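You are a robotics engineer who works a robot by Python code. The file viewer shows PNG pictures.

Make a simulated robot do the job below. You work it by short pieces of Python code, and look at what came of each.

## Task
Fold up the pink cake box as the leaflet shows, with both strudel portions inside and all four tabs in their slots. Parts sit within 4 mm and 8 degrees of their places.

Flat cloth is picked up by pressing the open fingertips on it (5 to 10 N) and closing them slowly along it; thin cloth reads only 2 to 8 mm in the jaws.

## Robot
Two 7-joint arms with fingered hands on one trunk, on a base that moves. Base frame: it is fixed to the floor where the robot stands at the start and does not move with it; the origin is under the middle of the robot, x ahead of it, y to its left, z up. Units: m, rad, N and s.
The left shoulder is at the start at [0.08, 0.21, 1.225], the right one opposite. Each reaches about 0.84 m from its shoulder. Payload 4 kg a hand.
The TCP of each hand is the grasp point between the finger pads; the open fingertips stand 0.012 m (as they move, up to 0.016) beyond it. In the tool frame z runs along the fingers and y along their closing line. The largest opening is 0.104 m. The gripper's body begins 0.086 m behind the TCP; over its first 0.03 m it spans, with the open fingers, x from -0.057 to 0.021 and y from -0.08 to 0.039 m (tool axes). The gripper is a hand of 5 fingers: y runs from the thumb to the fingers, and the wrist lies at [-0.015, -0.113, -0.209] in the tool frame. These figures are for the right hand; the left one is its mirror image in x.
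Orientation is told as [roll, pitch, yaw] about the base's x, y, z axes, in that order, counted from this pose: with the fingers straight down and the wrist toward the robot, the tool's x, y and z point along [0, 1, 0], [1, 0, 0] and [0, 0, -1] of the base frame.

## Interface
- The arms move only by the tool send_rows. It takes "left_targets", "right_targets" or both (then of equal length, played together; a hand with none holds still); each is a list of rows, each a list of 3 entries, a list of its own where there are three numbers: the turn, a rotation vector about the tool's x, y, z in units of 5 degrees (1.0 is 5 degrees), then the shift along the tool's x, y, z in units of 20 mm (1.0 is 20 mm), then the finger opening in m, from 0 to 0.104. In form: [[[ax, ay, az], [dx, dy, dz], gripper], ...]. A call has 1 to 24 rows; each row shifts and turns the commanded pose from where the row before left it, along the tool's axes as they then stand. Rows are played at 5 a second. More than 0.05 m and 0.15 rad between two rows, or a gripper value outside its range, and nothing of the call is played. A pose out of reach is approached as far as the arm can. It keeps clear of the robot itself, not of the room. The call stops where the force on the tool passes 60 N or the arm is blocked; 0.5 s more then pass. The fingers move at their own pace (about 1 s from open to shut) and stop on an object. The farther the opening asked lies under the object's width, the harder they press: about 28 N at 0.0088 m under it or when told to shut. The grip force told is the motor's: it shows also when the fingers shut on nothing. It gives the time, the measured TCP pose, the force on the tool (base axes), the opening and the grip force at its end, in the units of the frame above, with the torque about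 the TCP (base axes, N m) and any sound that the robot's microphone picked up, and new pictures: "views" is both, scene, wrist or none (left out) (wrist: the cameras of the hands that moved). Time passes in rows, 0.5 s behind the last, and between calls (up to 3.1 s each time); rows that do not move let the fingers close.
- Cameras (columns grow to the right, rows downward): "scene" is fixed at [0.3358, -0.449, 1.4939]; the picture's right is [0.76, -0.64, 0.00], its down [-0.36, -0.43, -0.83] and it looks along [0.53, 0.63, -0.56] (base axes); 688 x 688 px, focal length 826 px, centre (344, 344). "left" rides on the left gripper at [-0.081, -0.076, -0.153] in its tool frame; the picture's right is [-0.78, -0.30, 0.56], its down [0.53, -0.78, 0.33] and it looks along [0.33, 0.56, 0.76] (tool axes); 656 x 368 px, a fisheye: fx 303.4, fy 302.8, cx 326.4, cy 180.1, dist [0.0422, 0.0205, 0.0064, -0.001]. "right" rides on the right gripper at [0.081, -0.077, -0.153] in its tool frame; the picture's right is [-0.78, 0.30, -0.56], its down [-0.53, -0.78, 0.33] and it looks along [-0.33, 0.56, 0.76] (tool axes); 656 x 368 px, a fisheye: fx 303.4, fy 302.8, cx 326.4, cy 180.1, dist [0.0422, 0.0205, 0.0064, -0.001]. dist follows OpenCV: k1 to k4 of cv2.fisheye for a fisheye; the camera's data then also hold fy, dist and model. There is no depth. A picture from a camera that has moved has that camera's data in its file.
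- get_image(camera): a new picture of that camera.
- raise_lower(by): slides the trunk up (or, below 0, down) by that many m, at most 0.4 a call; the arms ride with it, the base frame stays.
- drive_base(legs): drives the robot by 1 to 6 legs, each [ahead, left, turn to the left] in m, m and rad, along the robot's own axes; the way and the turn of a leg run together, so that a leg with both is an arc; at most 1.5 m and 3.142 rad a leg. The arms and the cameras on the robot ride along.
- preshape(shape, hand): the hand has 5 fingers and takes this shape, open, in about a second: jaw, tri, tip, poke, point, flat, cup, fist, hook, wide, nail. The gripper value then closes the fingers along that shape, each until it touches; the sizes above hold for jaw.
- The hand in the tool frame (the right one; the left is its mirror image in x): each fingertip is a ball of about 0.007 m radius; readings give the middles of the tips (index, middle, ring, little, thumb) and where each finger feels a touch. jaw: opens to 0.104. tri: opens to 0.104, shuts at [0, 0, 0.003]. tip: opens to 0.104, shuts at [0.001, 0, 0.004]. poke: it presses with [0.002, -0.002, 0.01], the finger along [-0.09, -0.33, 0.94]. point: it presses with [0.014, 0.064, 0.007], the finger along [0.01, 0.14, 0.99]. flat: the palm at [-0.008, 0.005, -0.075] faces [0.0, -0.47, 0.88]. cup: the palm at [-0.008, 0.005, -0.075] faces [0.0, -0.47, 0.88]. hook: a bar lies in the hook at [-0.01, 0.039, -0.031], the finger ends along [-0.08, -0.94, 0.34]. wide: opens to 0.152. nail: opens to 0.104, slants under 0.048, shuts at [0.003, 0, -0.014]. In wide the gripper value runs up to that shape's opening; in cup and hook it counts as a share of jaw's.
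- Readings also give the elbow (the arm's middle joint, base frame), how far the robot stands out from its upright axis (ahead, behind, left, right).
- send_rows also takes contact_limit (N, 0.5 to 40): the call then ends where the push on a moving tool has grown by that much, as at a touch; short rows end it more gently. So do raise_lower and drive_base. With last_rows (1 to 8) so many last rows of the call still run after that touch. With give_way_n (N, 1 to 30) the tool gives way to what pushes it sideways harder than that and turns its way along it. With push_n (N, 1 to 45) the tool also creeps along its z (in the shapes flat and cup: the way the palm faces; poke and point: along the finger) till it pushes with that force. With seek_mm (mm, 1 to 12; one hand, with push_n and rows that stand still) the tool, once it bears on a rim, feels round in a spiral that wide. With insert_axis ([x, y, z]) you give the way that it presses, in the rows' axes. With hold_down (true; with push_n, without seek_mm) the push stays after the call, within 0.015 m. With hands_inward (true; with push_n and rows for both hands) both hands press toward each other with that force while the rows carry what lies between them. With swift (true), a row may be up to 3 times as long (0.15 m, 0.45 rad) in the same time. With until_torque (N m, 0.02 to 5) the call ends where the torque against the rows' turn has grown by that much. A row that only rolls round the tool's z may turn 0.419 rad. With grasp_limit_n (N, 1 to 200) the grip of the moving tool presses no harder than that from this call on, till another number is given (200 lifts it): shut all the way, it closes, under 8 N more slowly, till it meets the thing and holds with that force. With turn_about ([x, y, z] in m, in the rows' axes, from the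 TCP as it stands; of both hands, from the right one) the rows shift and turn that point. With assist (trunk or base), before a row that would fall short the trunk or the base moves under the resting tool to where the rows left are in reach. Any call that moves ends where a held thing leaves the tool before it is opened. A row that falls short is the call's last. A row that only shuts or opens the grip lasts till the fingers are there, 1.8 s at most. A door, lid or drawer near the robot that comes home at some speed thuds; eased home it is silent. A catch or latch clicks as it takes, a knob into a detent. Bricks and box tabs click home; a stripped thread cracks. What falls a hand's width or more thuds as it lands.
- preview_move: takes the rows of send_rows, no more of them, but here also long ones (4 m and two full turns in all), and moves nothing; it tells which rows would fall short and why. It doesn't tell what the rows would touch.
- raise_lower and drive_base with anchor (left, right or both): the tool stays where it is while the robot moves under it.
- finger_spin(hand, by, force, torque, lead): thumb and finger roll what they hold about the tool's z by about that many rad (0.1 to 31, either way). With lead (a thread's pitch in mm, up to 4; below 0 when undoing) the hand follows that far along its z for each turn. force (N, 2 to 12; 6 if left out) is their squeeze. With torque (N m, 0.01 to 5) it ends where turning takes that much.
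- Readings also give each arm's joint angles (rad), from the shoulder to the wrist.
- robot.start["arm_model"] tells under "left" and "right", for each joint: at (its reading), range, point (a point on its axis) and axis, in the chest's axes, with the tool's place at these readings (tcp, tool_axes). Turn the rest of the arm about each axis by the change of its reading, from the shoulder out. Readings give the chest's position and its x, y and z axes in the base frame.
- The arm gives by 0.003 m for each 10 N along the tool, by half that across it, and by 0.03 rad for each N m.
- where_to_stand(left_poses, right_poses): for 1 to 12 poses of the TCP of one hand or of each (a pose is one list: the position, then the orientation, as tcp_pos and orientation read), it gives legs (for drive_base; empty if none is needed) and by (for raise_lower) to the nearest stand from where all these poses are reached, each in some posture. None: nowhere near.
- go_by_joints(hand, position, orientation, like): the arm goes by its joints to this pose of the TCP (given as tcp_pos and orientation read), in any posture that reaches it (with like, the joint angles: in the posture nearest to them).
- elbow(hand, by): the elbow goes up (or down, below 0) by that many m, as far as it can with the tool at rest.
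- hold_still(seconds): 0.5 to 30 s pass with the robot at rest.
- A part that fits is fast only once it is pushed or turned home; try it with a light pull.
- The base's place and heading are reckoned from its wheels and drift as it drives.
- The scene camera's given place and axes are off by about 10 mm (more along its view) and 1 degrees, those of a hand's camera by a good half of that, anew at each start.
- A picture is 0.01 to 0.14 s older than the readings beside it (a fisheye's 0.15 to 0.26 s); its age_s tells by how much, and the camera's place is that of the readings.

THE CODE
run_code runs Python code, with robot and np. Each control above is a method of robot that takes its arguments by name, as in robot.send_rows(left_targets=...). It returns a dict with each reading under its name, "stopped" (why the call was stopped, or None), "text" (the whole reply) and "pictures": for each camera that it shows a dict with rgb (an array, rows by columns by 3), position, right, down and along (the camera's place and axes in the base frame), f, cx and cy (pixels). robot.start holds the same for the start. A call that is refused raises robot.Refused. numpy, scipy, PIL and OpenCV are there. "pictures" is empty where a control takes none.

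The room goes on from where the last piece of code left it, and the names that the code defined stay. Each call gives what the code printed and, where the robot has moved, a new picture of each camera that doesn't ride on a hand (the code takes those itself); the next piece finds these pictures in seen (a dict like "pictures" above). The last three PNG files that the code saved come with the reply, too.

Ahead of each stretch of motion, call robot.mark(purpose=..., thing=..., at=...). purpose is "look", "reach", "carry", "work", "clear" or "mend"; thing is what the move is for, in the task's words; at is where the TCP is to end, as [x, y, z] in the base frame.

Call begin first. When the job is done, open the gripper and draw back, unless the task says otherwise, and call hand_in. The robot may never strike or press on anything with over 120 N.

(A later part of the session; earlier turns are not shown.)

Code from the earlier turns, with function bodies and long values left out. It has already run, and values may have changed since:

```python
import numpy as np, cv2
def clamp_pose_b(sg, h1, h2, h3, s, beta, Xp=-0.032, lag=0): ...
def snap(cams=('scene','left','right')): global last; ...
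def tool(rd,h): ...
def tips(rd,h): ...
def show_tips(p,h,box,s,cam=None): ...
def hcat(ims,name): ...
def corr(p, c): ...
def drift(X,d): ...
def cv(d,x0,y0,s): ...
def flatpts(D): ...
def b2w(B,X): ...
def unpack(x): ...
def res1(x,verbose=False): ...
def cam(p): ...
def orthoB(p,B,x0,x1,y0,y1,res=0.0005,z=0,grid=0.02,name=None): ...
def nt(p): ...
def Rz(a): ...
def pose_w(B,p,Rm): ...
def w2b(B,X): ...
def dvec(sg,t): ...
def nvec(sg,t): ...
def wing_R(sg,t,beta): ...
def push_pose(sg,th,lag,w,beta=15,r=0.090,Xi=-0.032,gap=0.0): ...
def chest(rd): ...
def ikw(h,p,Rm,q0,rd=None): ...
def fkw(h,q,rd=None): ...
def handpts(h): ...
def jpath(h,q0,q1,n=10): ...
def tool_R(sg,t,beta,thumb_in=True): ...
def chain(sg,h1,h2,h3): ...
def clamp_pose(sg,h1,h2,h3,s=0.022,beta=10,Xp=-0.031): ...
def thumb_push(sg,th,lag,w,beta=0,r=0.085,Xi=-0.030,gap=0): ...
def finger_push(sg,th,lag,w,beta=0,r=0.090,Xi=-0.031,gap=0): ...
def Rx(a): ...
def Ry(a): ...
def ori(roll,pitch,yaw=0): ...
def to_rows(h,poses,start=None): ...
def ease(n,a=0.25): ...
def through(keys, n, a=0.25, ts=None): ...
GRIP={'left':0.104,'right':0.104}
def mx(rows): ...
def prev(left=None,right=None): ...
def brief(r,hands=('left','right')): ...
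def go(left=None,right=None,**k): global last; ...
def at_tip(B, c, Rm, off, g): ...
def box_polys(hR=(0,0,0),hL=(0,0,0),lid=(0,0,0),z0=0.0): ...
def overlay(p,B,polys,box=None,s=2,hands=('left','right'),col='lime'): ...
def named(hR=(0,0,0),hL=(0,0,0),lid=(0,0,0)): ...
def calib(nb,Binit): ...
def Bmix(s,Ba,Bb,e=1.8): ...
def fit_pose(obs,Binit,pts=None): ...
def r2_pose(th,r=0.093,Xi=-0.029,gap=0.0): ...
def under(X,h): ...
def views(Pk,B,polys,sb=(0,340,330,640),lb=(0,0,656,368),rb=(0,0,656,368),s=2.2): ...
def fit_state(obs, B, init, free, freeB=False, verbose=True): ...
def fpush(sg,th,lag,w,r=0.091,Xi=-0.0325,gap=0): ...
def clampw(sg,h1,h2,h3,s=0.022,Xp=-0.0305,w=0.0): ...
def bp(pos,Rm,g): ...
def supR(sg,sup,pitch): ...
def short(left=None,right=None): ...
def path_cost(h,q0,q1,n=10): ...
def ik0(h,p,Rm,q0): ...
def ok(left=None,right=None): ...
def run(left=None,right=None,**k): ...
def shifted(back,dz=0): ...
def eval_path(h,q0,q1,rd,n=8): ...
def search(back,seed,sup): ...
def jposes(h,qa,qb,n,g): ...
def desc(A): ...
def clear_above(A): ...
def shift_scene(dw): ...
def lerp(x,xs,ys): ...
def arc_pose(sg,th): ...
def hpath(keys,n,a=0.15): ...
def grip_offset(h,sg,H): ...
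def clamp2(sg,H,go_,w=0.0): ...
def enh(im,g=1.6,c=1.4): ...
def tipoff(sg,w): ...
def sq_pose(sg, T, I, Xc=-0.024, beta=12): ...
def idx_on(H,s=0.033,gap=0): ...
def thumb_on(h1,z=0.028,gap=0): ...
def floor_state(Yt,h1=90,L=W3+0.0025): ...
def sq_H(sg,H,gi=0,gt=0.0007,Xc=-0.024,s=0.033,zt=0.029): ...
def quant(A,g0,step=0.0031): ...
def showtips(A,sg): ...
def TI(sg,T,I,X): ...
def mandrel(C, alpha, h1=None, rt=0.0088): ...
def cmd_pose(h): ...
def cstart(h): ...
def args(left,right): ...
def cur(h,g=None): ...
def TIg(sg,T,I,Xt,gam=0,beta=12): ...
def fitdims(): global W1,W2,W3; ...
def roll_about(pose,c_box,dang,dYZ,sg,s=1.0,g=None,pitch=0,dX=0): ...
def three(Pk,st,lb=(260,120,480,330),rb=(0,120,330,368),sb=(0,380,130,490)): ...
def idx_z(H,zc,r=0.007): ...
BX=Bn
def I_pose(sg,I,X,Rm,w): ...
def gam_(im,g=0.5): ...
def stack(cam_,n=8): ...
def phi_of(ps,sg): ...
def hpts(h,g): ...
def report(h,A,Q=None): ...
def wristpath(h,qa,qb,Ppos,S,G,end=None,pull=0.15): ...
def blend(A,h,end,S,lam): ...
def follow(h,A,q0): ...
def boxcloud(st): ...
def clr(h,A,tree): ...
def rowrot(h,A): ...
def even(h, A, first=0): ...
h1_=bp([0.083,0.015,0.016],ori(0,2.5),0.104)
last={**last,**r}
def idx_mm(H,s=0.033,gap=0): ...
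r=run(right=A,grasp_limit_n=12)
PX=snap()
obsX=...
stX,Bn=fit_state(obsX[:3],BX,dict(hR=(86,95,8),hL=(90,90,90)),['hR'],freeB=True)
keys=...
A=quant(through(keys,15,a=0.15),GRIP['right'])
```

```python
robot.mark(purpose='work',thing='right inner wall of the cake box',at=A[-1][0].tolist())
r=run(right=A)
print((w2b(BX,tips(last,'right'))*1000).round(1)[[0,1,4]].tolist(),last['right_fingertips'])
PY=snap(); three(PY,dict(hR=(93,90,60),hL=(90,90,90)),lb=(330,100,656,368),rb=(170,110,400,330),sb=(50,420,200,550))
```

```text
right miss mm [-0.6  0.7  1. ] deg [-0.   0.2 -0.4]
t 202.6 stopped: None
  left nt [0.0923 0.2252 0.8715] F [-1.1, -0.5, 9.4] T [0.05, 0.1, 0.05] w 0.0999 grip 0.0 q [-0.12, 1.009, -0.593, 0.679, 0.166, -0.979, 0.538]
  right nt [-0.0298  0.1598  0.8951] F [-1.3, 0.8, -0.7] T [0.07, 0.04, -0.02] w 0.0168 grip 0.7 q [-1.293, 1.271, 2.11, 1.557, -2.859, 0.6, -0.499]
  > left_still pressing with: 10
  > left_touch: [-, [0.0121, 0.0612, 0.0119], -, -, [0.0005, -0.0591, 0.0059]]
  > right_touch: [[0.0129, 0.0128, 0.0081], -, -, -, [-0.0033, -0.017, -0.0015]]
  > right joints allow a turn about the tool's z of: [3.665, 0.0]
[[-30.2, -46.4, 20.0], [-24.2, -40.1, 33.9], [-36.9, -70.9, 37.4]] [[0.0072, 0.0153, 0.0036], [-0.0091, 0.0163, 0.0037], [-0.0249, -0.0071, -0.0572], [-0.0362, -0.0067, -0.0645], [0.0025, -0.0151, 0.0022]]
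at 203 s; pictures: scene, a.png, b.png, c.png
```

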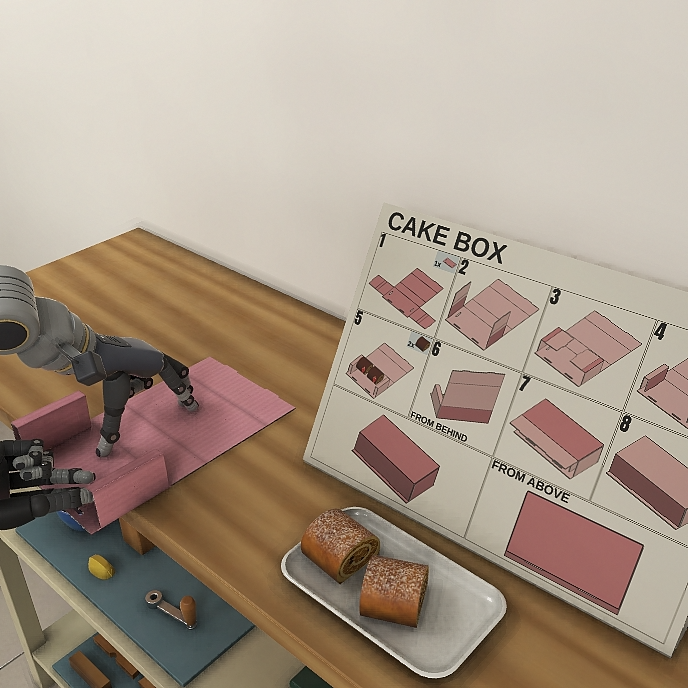

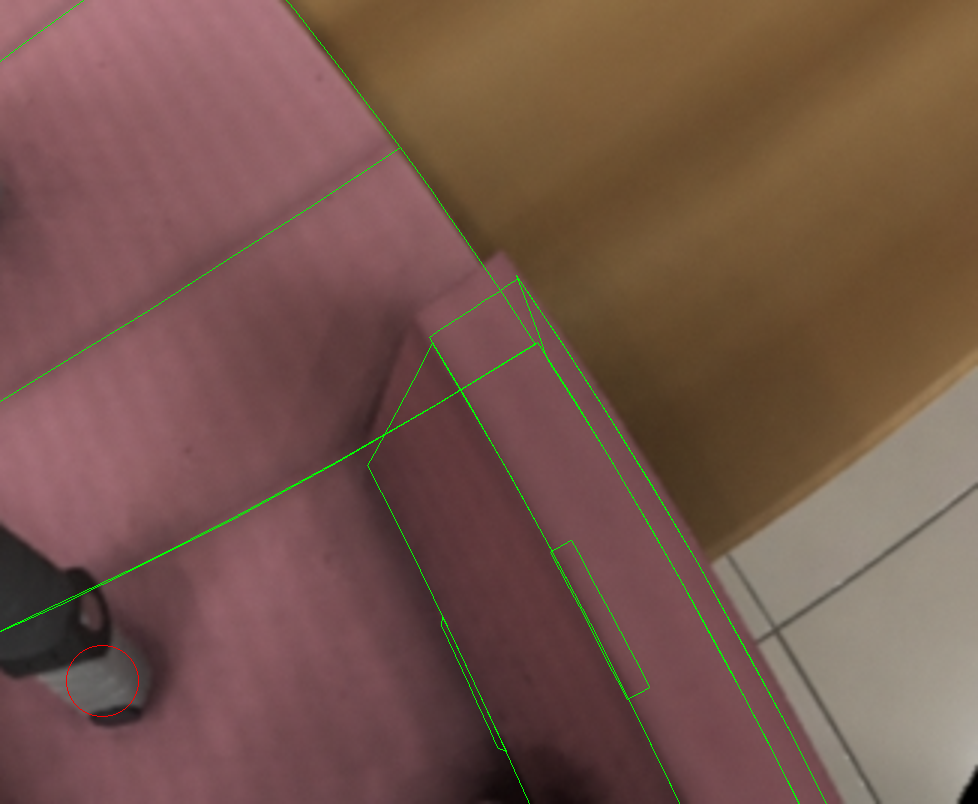

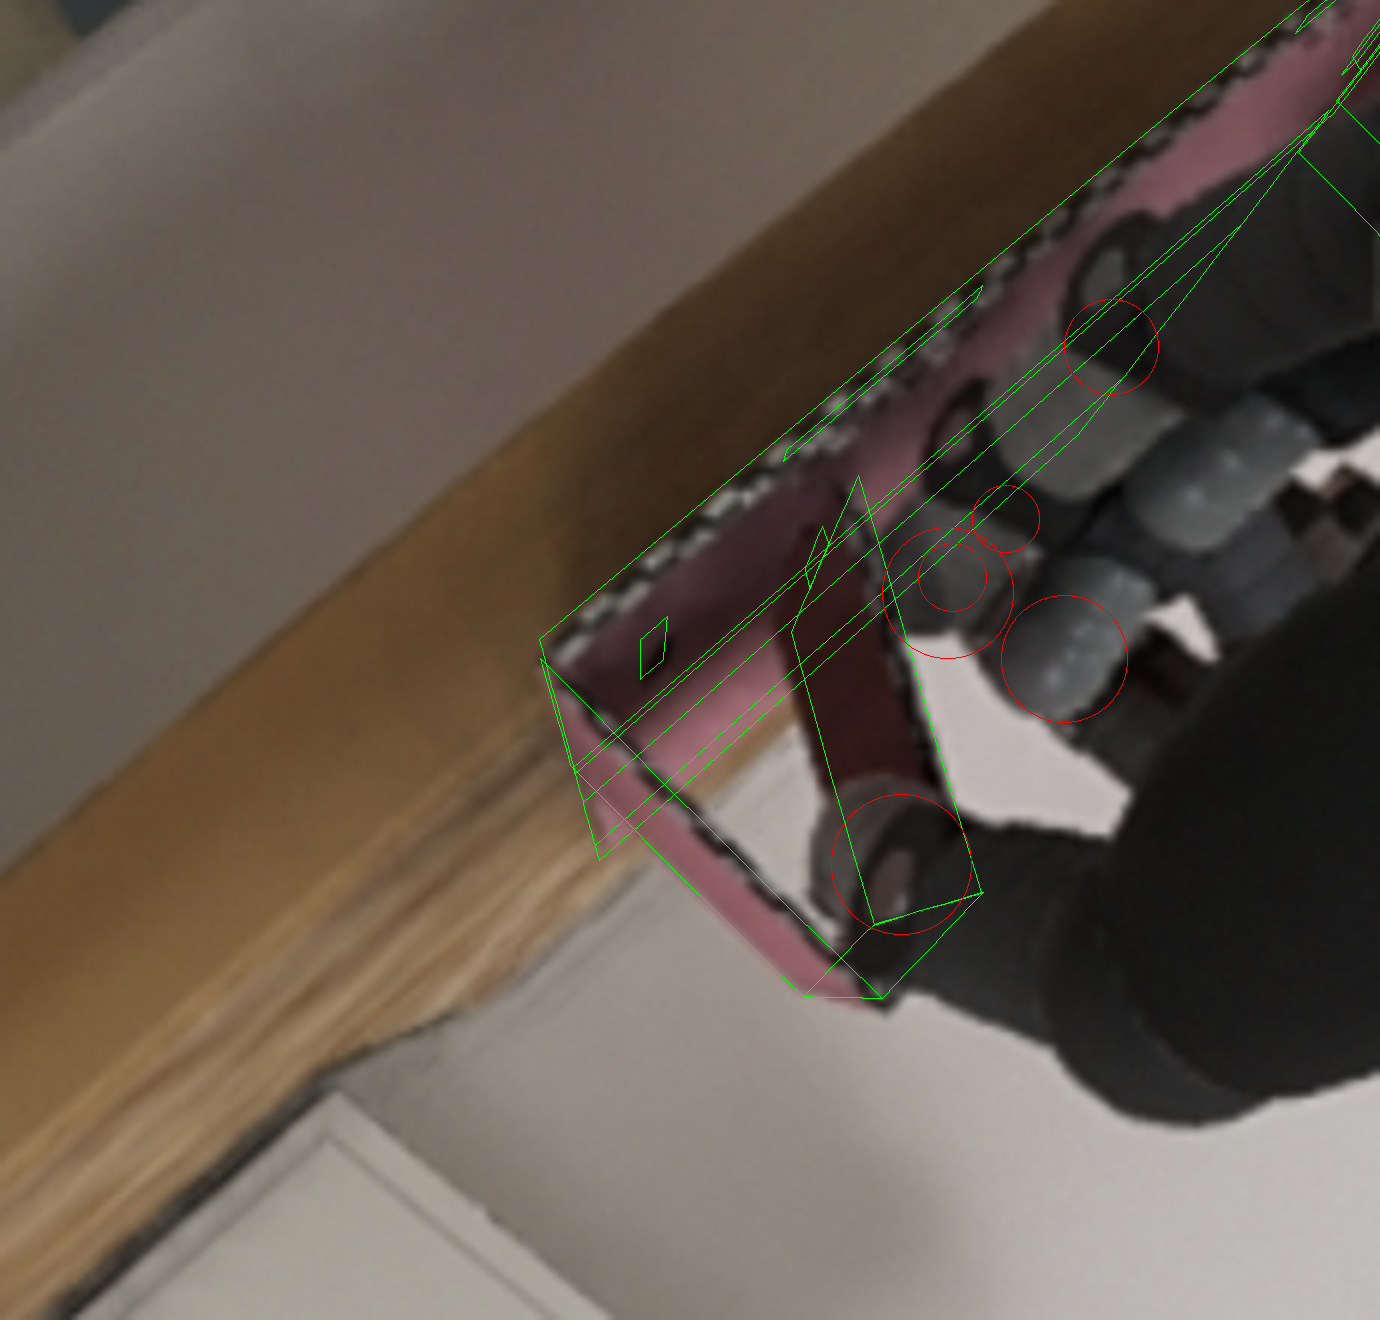

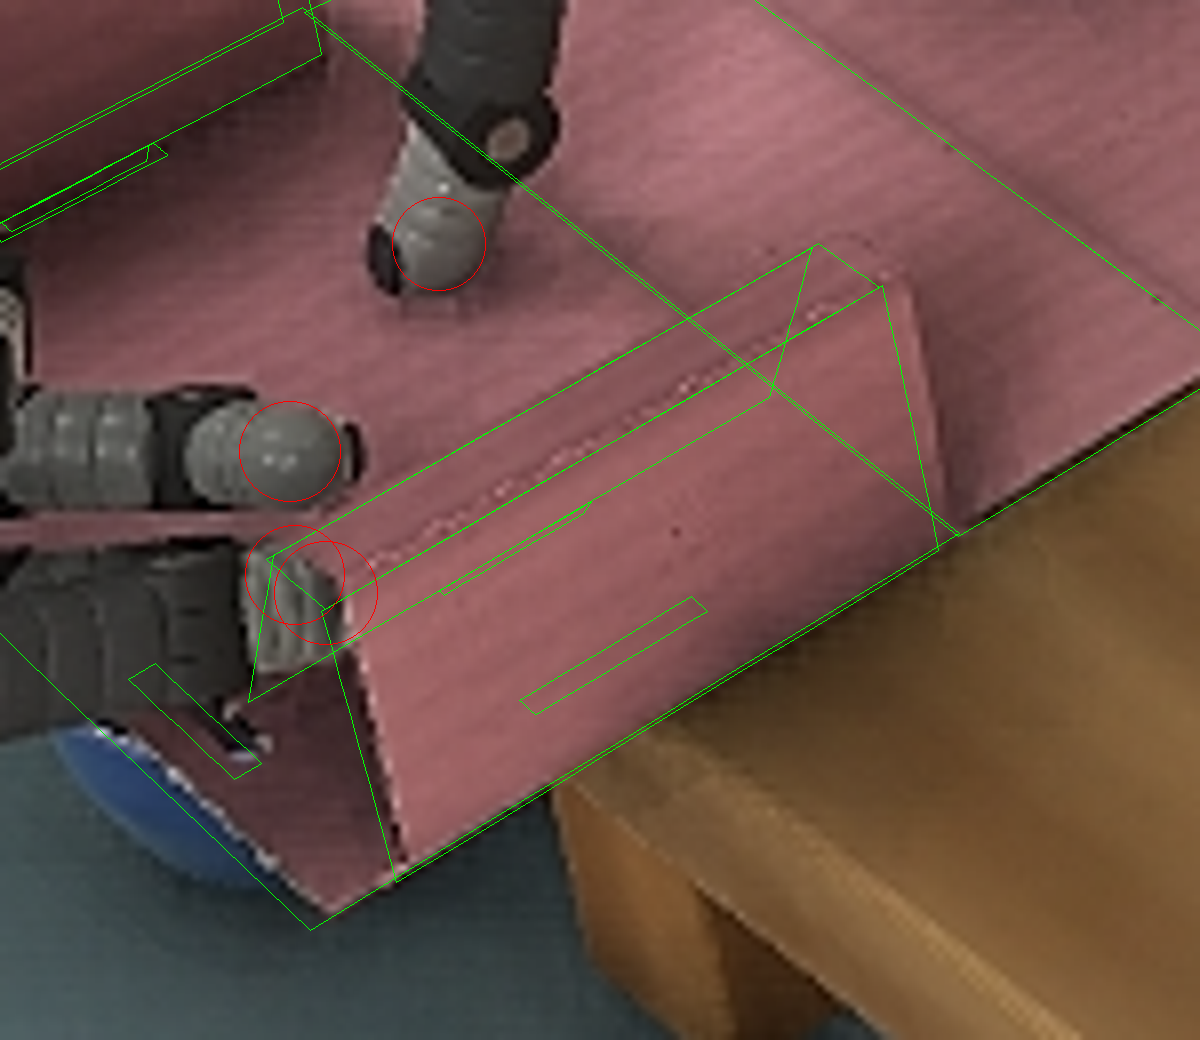

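```python
P0=cur('right'); c=w2b(BX,tips(last,'right'))[4]
k1=roll_about(P0,c,-14,(3.5,-3.5),-1,pitch=-3,dX=-6)
k2=TIg(-1,(78,32),(39,26),-56,6,beta=18)
k3=TIg(-1,(103,30),(36,32),-58,0,beta=18)
A=quant(through([P0,k1,k2,k3],11,a=0.2,ts=[0,0.28,0.6,1]),GRIP['right'])
showtips(A,-1)
SQ=[TIg(-1,(95,28),(39,25),-27,0,18),TIg(-1,(93,27),(44.5,15.5),-25,0,18),TIg(-1,(93,25),(59,12.2),-25,0,18)]
print(short(right=A+SQ)[0])
robot.mark(purpose='reach',thing='right side wall of the cake box',at=A[-1][0].tolist())
r=run(right=A)
print((w2b(BX,tips(last,'right'))*1000).round(1)[[0,1,4]].tolist(),last['right_fingertips'])
PZ=snap(); three(PZ,dict(hR=(75,75,38),hL=(90,90,90)),lb=(330,100,656,368),rb=(170,110,400,330),sb=(50,420,200,550))
```

```text
[[-30.0, -47.0, 17.0], [-24.0, -41.0, 33.0], [-37.0, -73.0, 39.0]] 0.0196
[[-31.0, -47.0, 18.0], [-25.0, -42.0, 34.0], [-38.0, -75.0, 37.0]] 0.0196
[[-34.0, -46.0, 20.0], [-28.0, -43.0, 36.0], [-41.0, -76.0, 36.0]] 0.0196
[[-38.0, -45.0, 21.0], [-33.0, -43.0, 38.0], [-44.0, -77.0, 34.0]] 0.0196
[[-45.0, -43.0, 23.0], [-40.0, -43.0, 40.0], [-50.0, -76.0, 33.0]] 0.0196
[[-51.0, -40.0, 25.0], [-46.0, -41.0, 42.0], [-55.0, -78.0, 33.0]] 0.0237
[[-54.0, -37.0, 27.0], [-48.0, -39.0, 43.0], [-57.0, -80.0, 32.0]] 0.0286
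[[-55.0, -35.0, 28.0], [-50.0, -37.0, 45.0], [-58.0, -86.0, 31.0]] 0.0363
[[-57.0, -35.0, 30.0], [-51.0, -37.0, 47.0], [-58.0, -93.0, 31.0]] 0.0439
[[-58.0, -36.0, 31.0], [-53.0, -37.0, 48.0], [-58.0, -100.0, 30.0]] 0.0503
[[-59.0, -37.0, 32.0], [-53.0, -39.0, 49.0], [-58.0, -102.0, 30.0]] 0.0503
['every row is in reach']
  right miss mm [-0.1  0.9  0.7] deg [ 0.  -0.1  0.1]
t 205.6 stopped: None
  left nt [0.0933 0.2252 0.8708] F [0.6, -0.1, 11.1] T [0.04, 0.11, 0.08] w 0.0999 grip 0.0 q [-0.122, 1.004, -0.597, 0.674, 0.155, -0.96, 0.546]
  right nt [-0.0557  0.1479  0.8981] F [-0.3, -0.2, -0.5] T [-0.01, -0.02, -0.02] w 0.0488 grip 0.1 q [-1.192, 0.913, 2.046, 1.592, -2.487, 1.326, -0.014]
  > left_still pressing with: 10
  > left_touch: [-, [0.0112, 0.0622, 0.0119], -, -, [0.0001, -0.0629, 0.0049]]
  > right joints allow a turn about the tool's z of: [3.665, -0.698]
[[-58.6, -35.7, 32.1], [-54.2, -39.0, 49.3], [-56.9, -100.6, 30.8]] [[0.0089, 0.0321, 0.0044], [-0.0091, 0.0316, 0.0032], [-0.0248, -0.0068, -0.0554], [-0.0353, -0.0086, -0.0619], [-0.0002, -0.0322, 0.0031]]
at 206 s; pictures: scene, a.png, b.png, c.png
```

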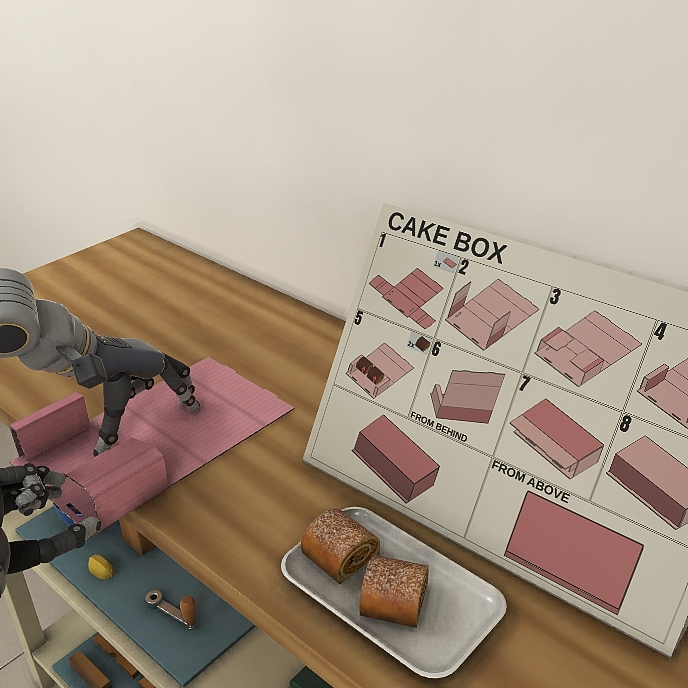

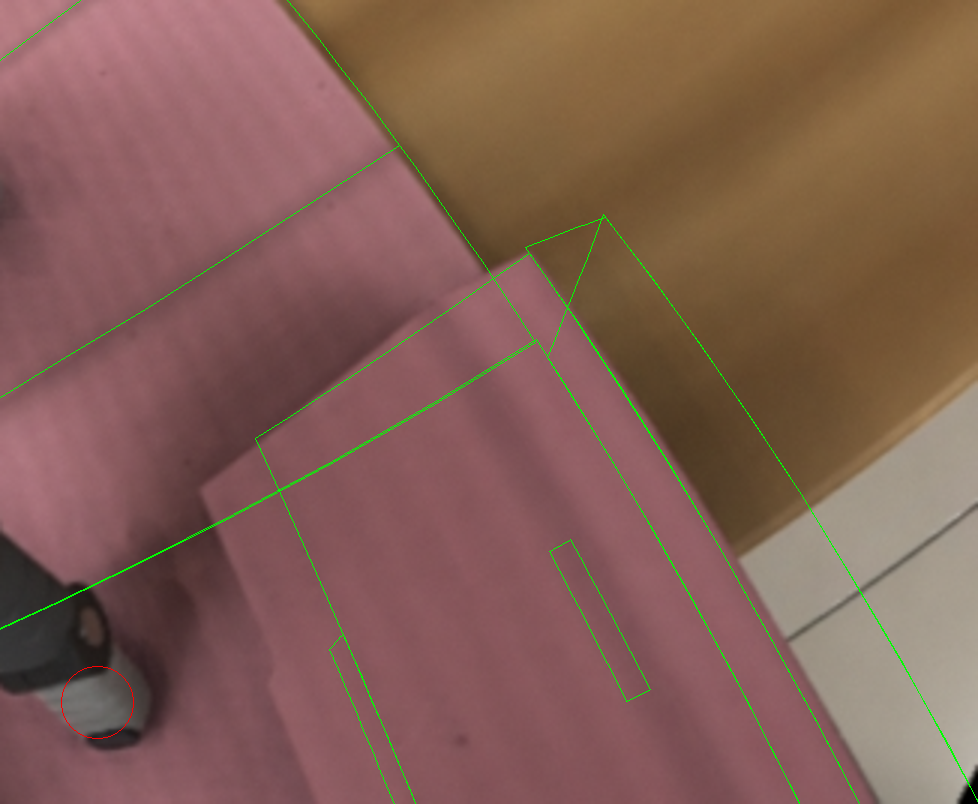

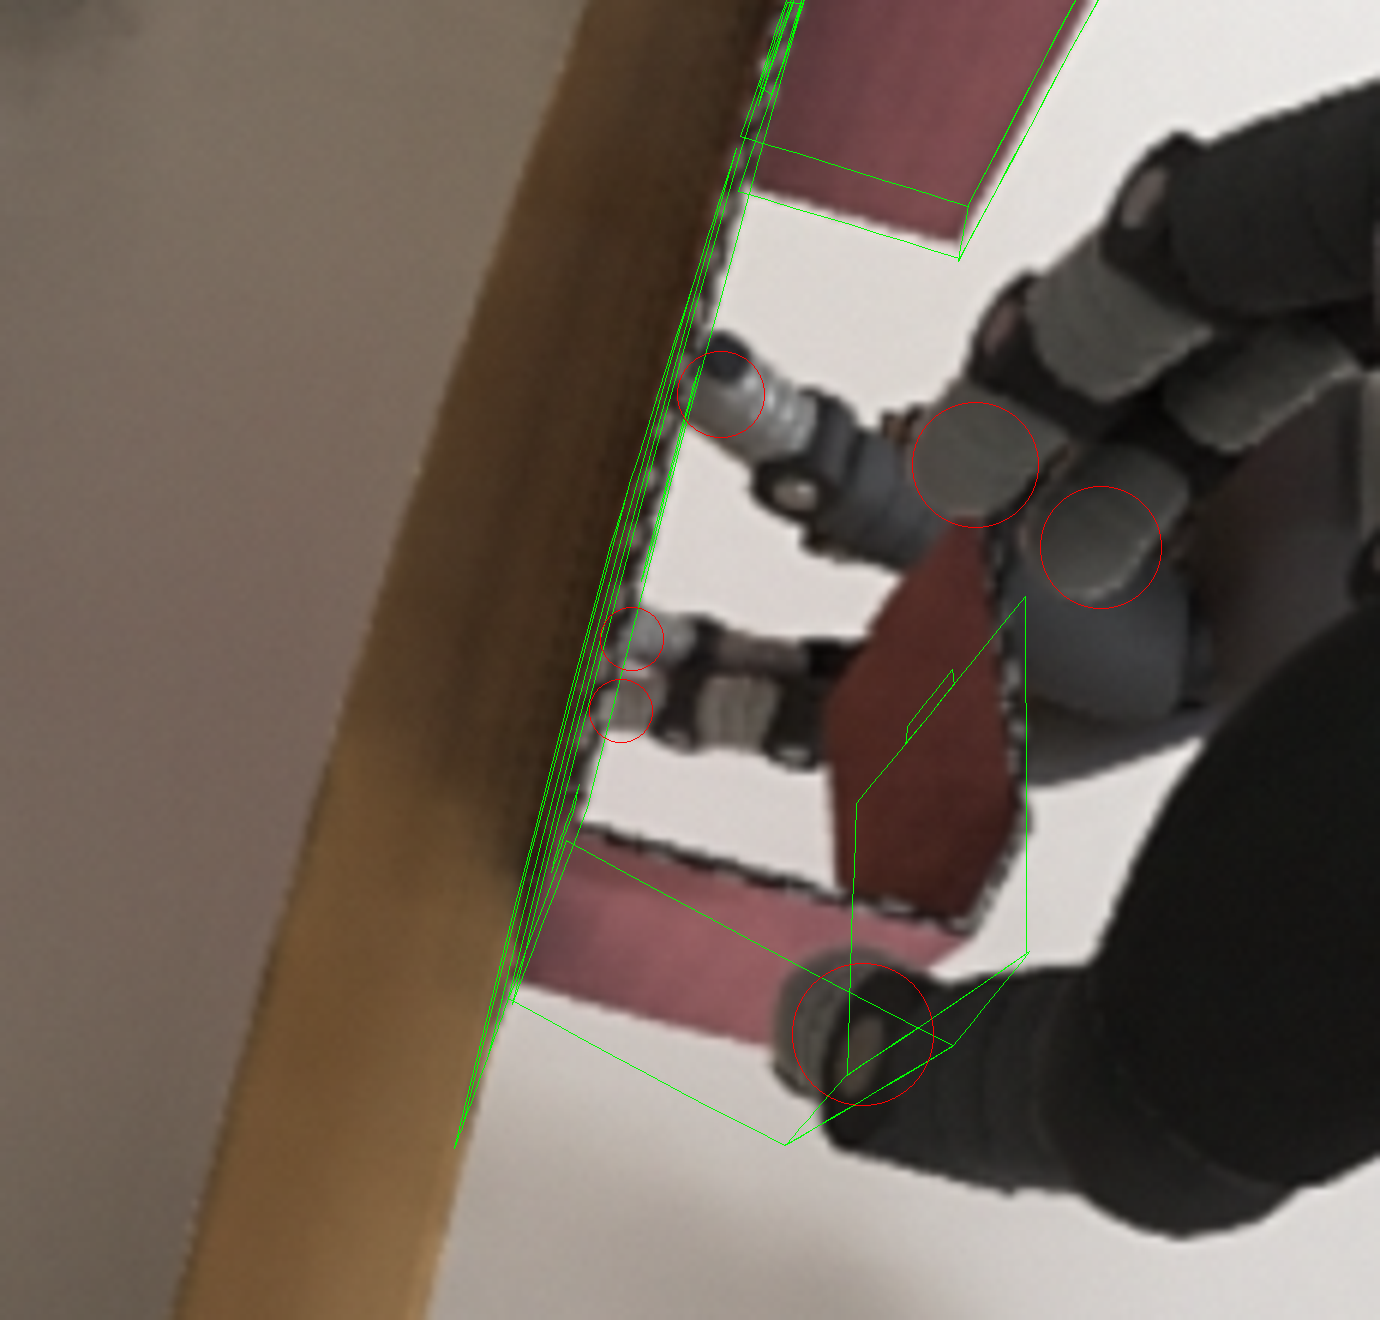

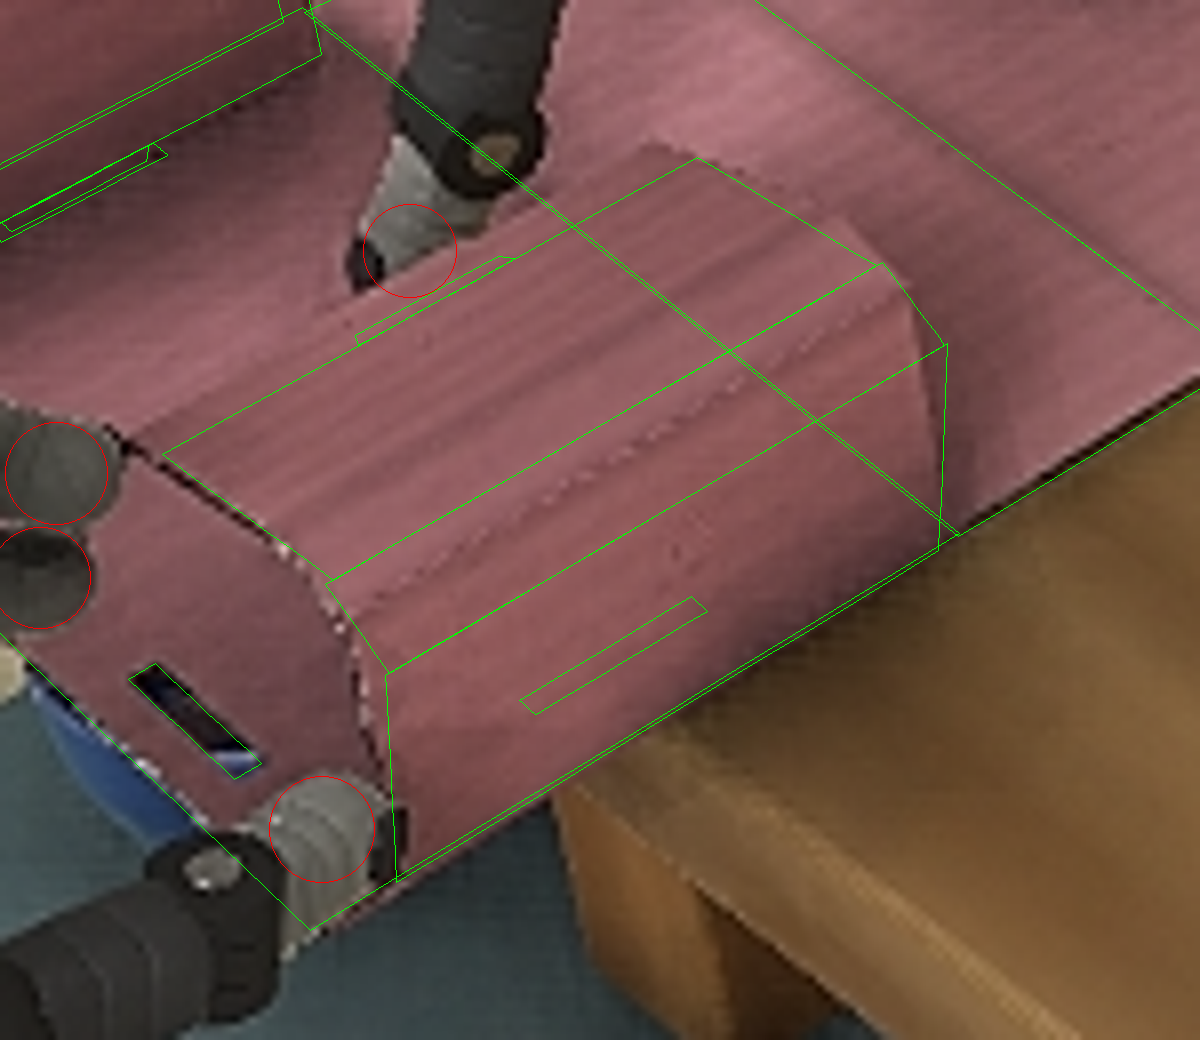

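```python
obsZ=[(PZ['scene'],cv(dict(w1bR=(908,292),w1fR=(345,622),w3fR=(110,432),w3bR=(655,141),fR=(194,716),w2bR=(838,212)),50,420,8)),
      (PZ['left'],cv(dict(w1bR=(524,254),w3bR=(201,490)),330,100,3)),
      (PZ['right'],cv(dict(w3bR=(822,712),w1fR=(968,934),w2fR=(1028,815),w0fR=(580,824),w0bR=(516,984)),170,110,6)),
      (PZ['scene'],cv(dict(l3R=(294.5,408.7),l3L=(209.5,357.3)),0,0,1))]
stZ,Bn=fit_state(obsZ,BX,dict(hR=(90,72,38),hL=(90,90,90)),['hR'],freeB=True); print(((Bn-BX)*1000).round(1)); BX=Bn
print([ (x[1:]*1000).round(1) for x in chain(1,*stZ['hR'])[:4]])
H0=stZ['hR']
for H,s in [(H0,0.035),((91,85,42),0.036),((92,98,46),0.037),((92,104,48),0.037)]: print(np.round(H),idx_mm(H,s).round(1),(chain(1,*H)[3][1:]*1000).round(1))
overlay(PZ['scene'],BX,box_polys(**stZ),(0,340,310,550),4).save('a.png')
```

```text
{'hR': [88.4, 75.9, 30.1]} sd [0.6 2.1 2.3] rms 1.04 B [0.0077 0.2163 0.8614] -1.87
[0.6 1.9 0.  5.1]
[array([84.3, -0.8]), array([85.6, 45.4]), array([71.9, 49.2]), array([29.6, 38.3])]
[88. 76. 30.] [36.2 47.2] [29.6 38.3]
[91 85 42] [36.7 29.7] [34.9 19.5]
[92 98 46] [42.2 16.1] [44.3  6.7]
[ 92 104  48] [46.5 11.3] [49.9  2.2]
at 206 s; pictures: a.png
```

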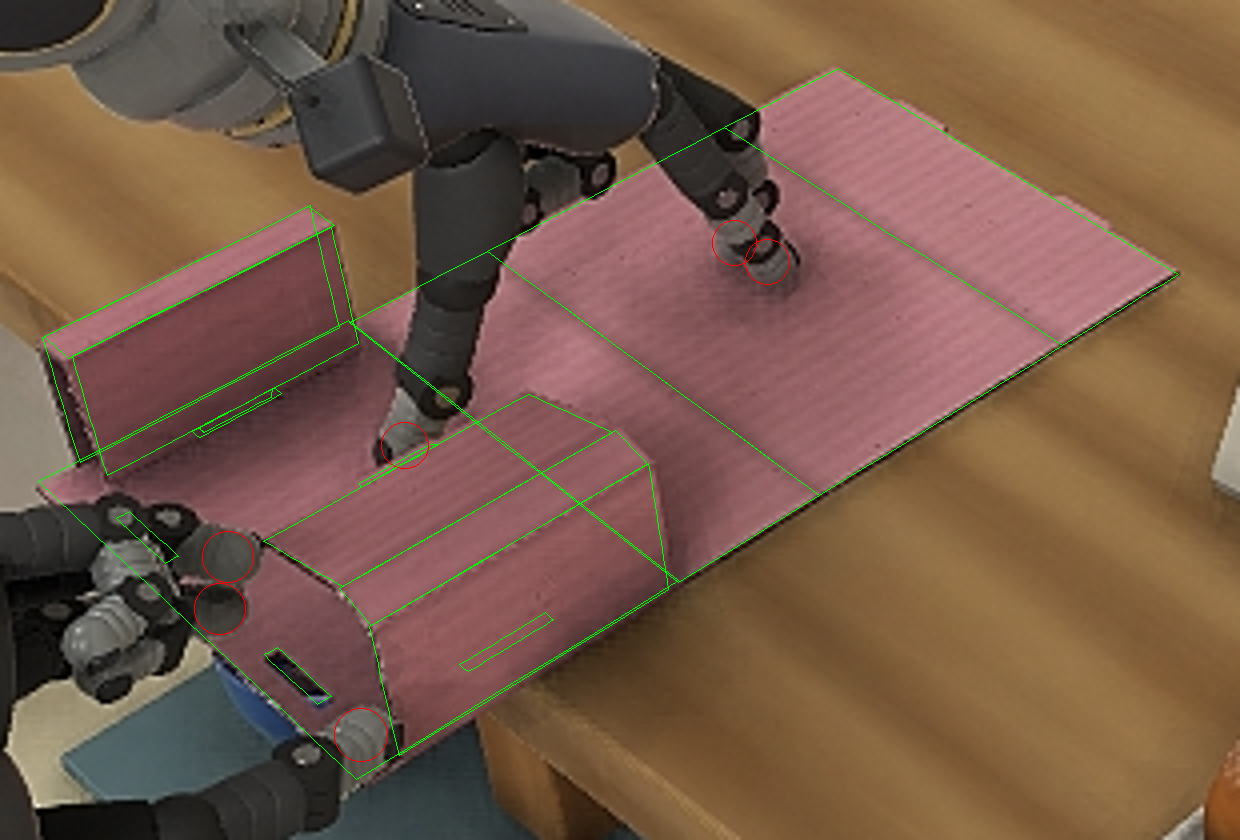

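```python
b=18
keys=[cur('right'),TIg(-1,(100,31),(35,51),-52,0,b),TIg(-1,(97,30),(35,50),-30,0,b),TIg(-1,(95,28.5),(34.5,29.5),-26,0,b),TIg(-1,(94.5,27),(39.5,16.5),-25,0,b),TIg(-1,(94.5,26),(47,12.6),-25,0,b),TIg(-1,(95,25),(60,12),-25,0,b)]
A=quant(through(keys,24,a=0.1,ts=[0,0.13,0.26,0.45,0.61,0.76,1]),GRIP['right'])
showtips(A,-1); print(short(right=A))
robot.mark(purpose='work',thing='right inner wall and its tab',at=A[-1][0].tolist())
r=run(right=A,grasp_limit_n=22)
print((w2b(BX,tips(last,'right'))*1000).round(1)[[0,1,4]].tolist(),last['right_fingertips'])
QA=snap(); three(QA,dict(hR=(90,90,90),hL=(90,90,90)),lb=(330,100,656,368),rb=(170,110,400,330),sb=(50,420,200,550))
```

```text
[[-60.0, -38.0, 35.0], [-54.0, -41.0, 52.0], [-59.0, -103.0, 31.0]] 0.0503
[[-59.0, -38.0, 41.0], [-53.0, -41.0, 57.0], [-58.0, -101.0, 33.0]] 0.0503
[[-56.0, -37.0, 47.0], [-50.0, -42.0, 63.0], [-55.0, -100.0, 33.0]] 0.0503
[[-52.0, -35.0, 51.0], [-46.0, -41.0, 67.0], [-51.0, -100.0, 31.0]] 0.0539
[[-43.0, -35.0, 51.0], [-38.0, -41.0, 67.0], [-42.0, -99.0, 31.0]] 0.0539
[[-34.0, -34.0, 51.0], [-28.0, -41.0, 66.0], [-33.0, -99.0, 30.0]] 0.0539
[[-30.0, -35.0, 49.0], [-25.0, -41.0, 65.0], [-29.0, -97.0, 30.0]] 0.0508
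[[-29.0, -34.0, 45.0], [-23.0, -39.0, 61.0], [-28.0, -97.0, 31.0]] 0.0508
[[-28.0, -33.0, 40.0], [-22.0, -37.0, 56.0], [-27.0, -97.0, 30.0]] 0.0508
[[-27.0, -34.0, 34.0], [-22.0, -37.0, 50.0], [-26.0, -95.0, 29.0]] 0.0474
[[-27.0, -34.0, 29.0], [-21.0, -36.0, 46.0], [-26.0, -96.0, 28.0]] 0.0474
[[-26.0, -35.0, 25.0], [-21.0, -36.0, 42.0], [-26.0, -96.0, 28.0]] 0.0474
[[-26.0, -37.0, 21.0], [-21.0, -37.0, 38.0], [-25.0, -95.0, 27.0]] 0.0436
[[-26.0, -38.0, 18.0], [-20.0, -37.0, 35.0], [-25.0, -95.0, 27.0]] 0.0436
[[-26.0, -39.0, 16.0], [-20.0, -38.0, 32.0], [-25.0, -96.0, 27.0]] 0.0436
[[-26.0, -43.0, 14.0], [-20.0, -41.0, 31.0], [-25.0, -94.0, 26.0]] 0.0384
[[-26.0, -44.0, 13.0], [-20.0, -42.0, 30.0], [-25.0, -95.0, 26.0]] 0.0384
[[-26.0, -47.0, 13.0], [-20.0, -45.0, 29.0], [-25.0, -94.0, 26.0]] 0.0342
[[-26.0, -49.0, 12.0], [-20.0, -46.0, 29.0], [-25.0, -96.0, 26.0]] 0.0342
[[-26.0, -52.0, 12.0], [-20.0, -50.0, 29.0], [-25.0, -95.0, 25.0]] 0.0294
[[-26.0, -54.0, 12.0], [-20.0, -51.0, 29.0], [-25.0, -96.0, 25.0]] 0.0294
[[-26.0, -57.0, 12.0], [-20.0, -55.0, 29.0], [-25.0, -95.0, 25.0]] 0.0247
[[-26.0, -58.0, 12.0], [-20.0, -56.0, 29.0], [-25.0, -96.0, 25.0]] 0.0247
[[-26.0, -59.0, 12.0], [-20.0, -56.0, 29.0], [-25.0, -96.0, 25.0]] 0.0247
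(['every row is in reach'], {'right_targets': (np.float64(0.0092), np.float64(0.092))})
  right miss mm [-0.9  1.5  0.3] deg [ 0.1 -0.1  0.2]
t 210.9 stopped: None
  left nt [0.0929 0.2254 0.8705] F [0.2, -0.1, 10.1] T [0.03, 0.02, -0.04] w 0.1 grip 0.0 q [-0.12, 1.002, -0.597, 0.675, 0.155, -0.958, 0.545]
  right nt [-0.0225  0.1424  0.8851] F [-0.1, -1.1, 1.8] T [0.03, 0.0, 0.04] w 0.0207 grip 3.7 q [-1.175, 0.822, 1.812, 1.524, -2.641, 1.105, 0.017]
  > left_still pressing with: 10
  > left_touch: [-, [0.0104, 0.0614, 0.0105], -, -, [0.0007, -0.0631, 0.0059]]
  > right_touch: [[0.0081, 0.0098, 0.0023], [-0.0086, 0.0081, 0.0012], -, -, [-0.001, -0.0069, 0.0014]]
  > right joints allow a turn about the tool's z of: [4.538, -0.349]
  > heard: click
[[-26.8, -61.0, 13.5], [-23.6, -59.5, 29.8], [-24.7, -88.5, 25.6]] [[0.0078, 0.015, 0.0035], [-0.0088, 0.0145, 0.0015], [-0.0248, -0.0042, -0.0659], [-0.0364, -0.0064, -0.0704], [-0.0012, -0.0138, 0.0027]]
at 211 s; pictures: scene, a.png, b.png, c.png
```

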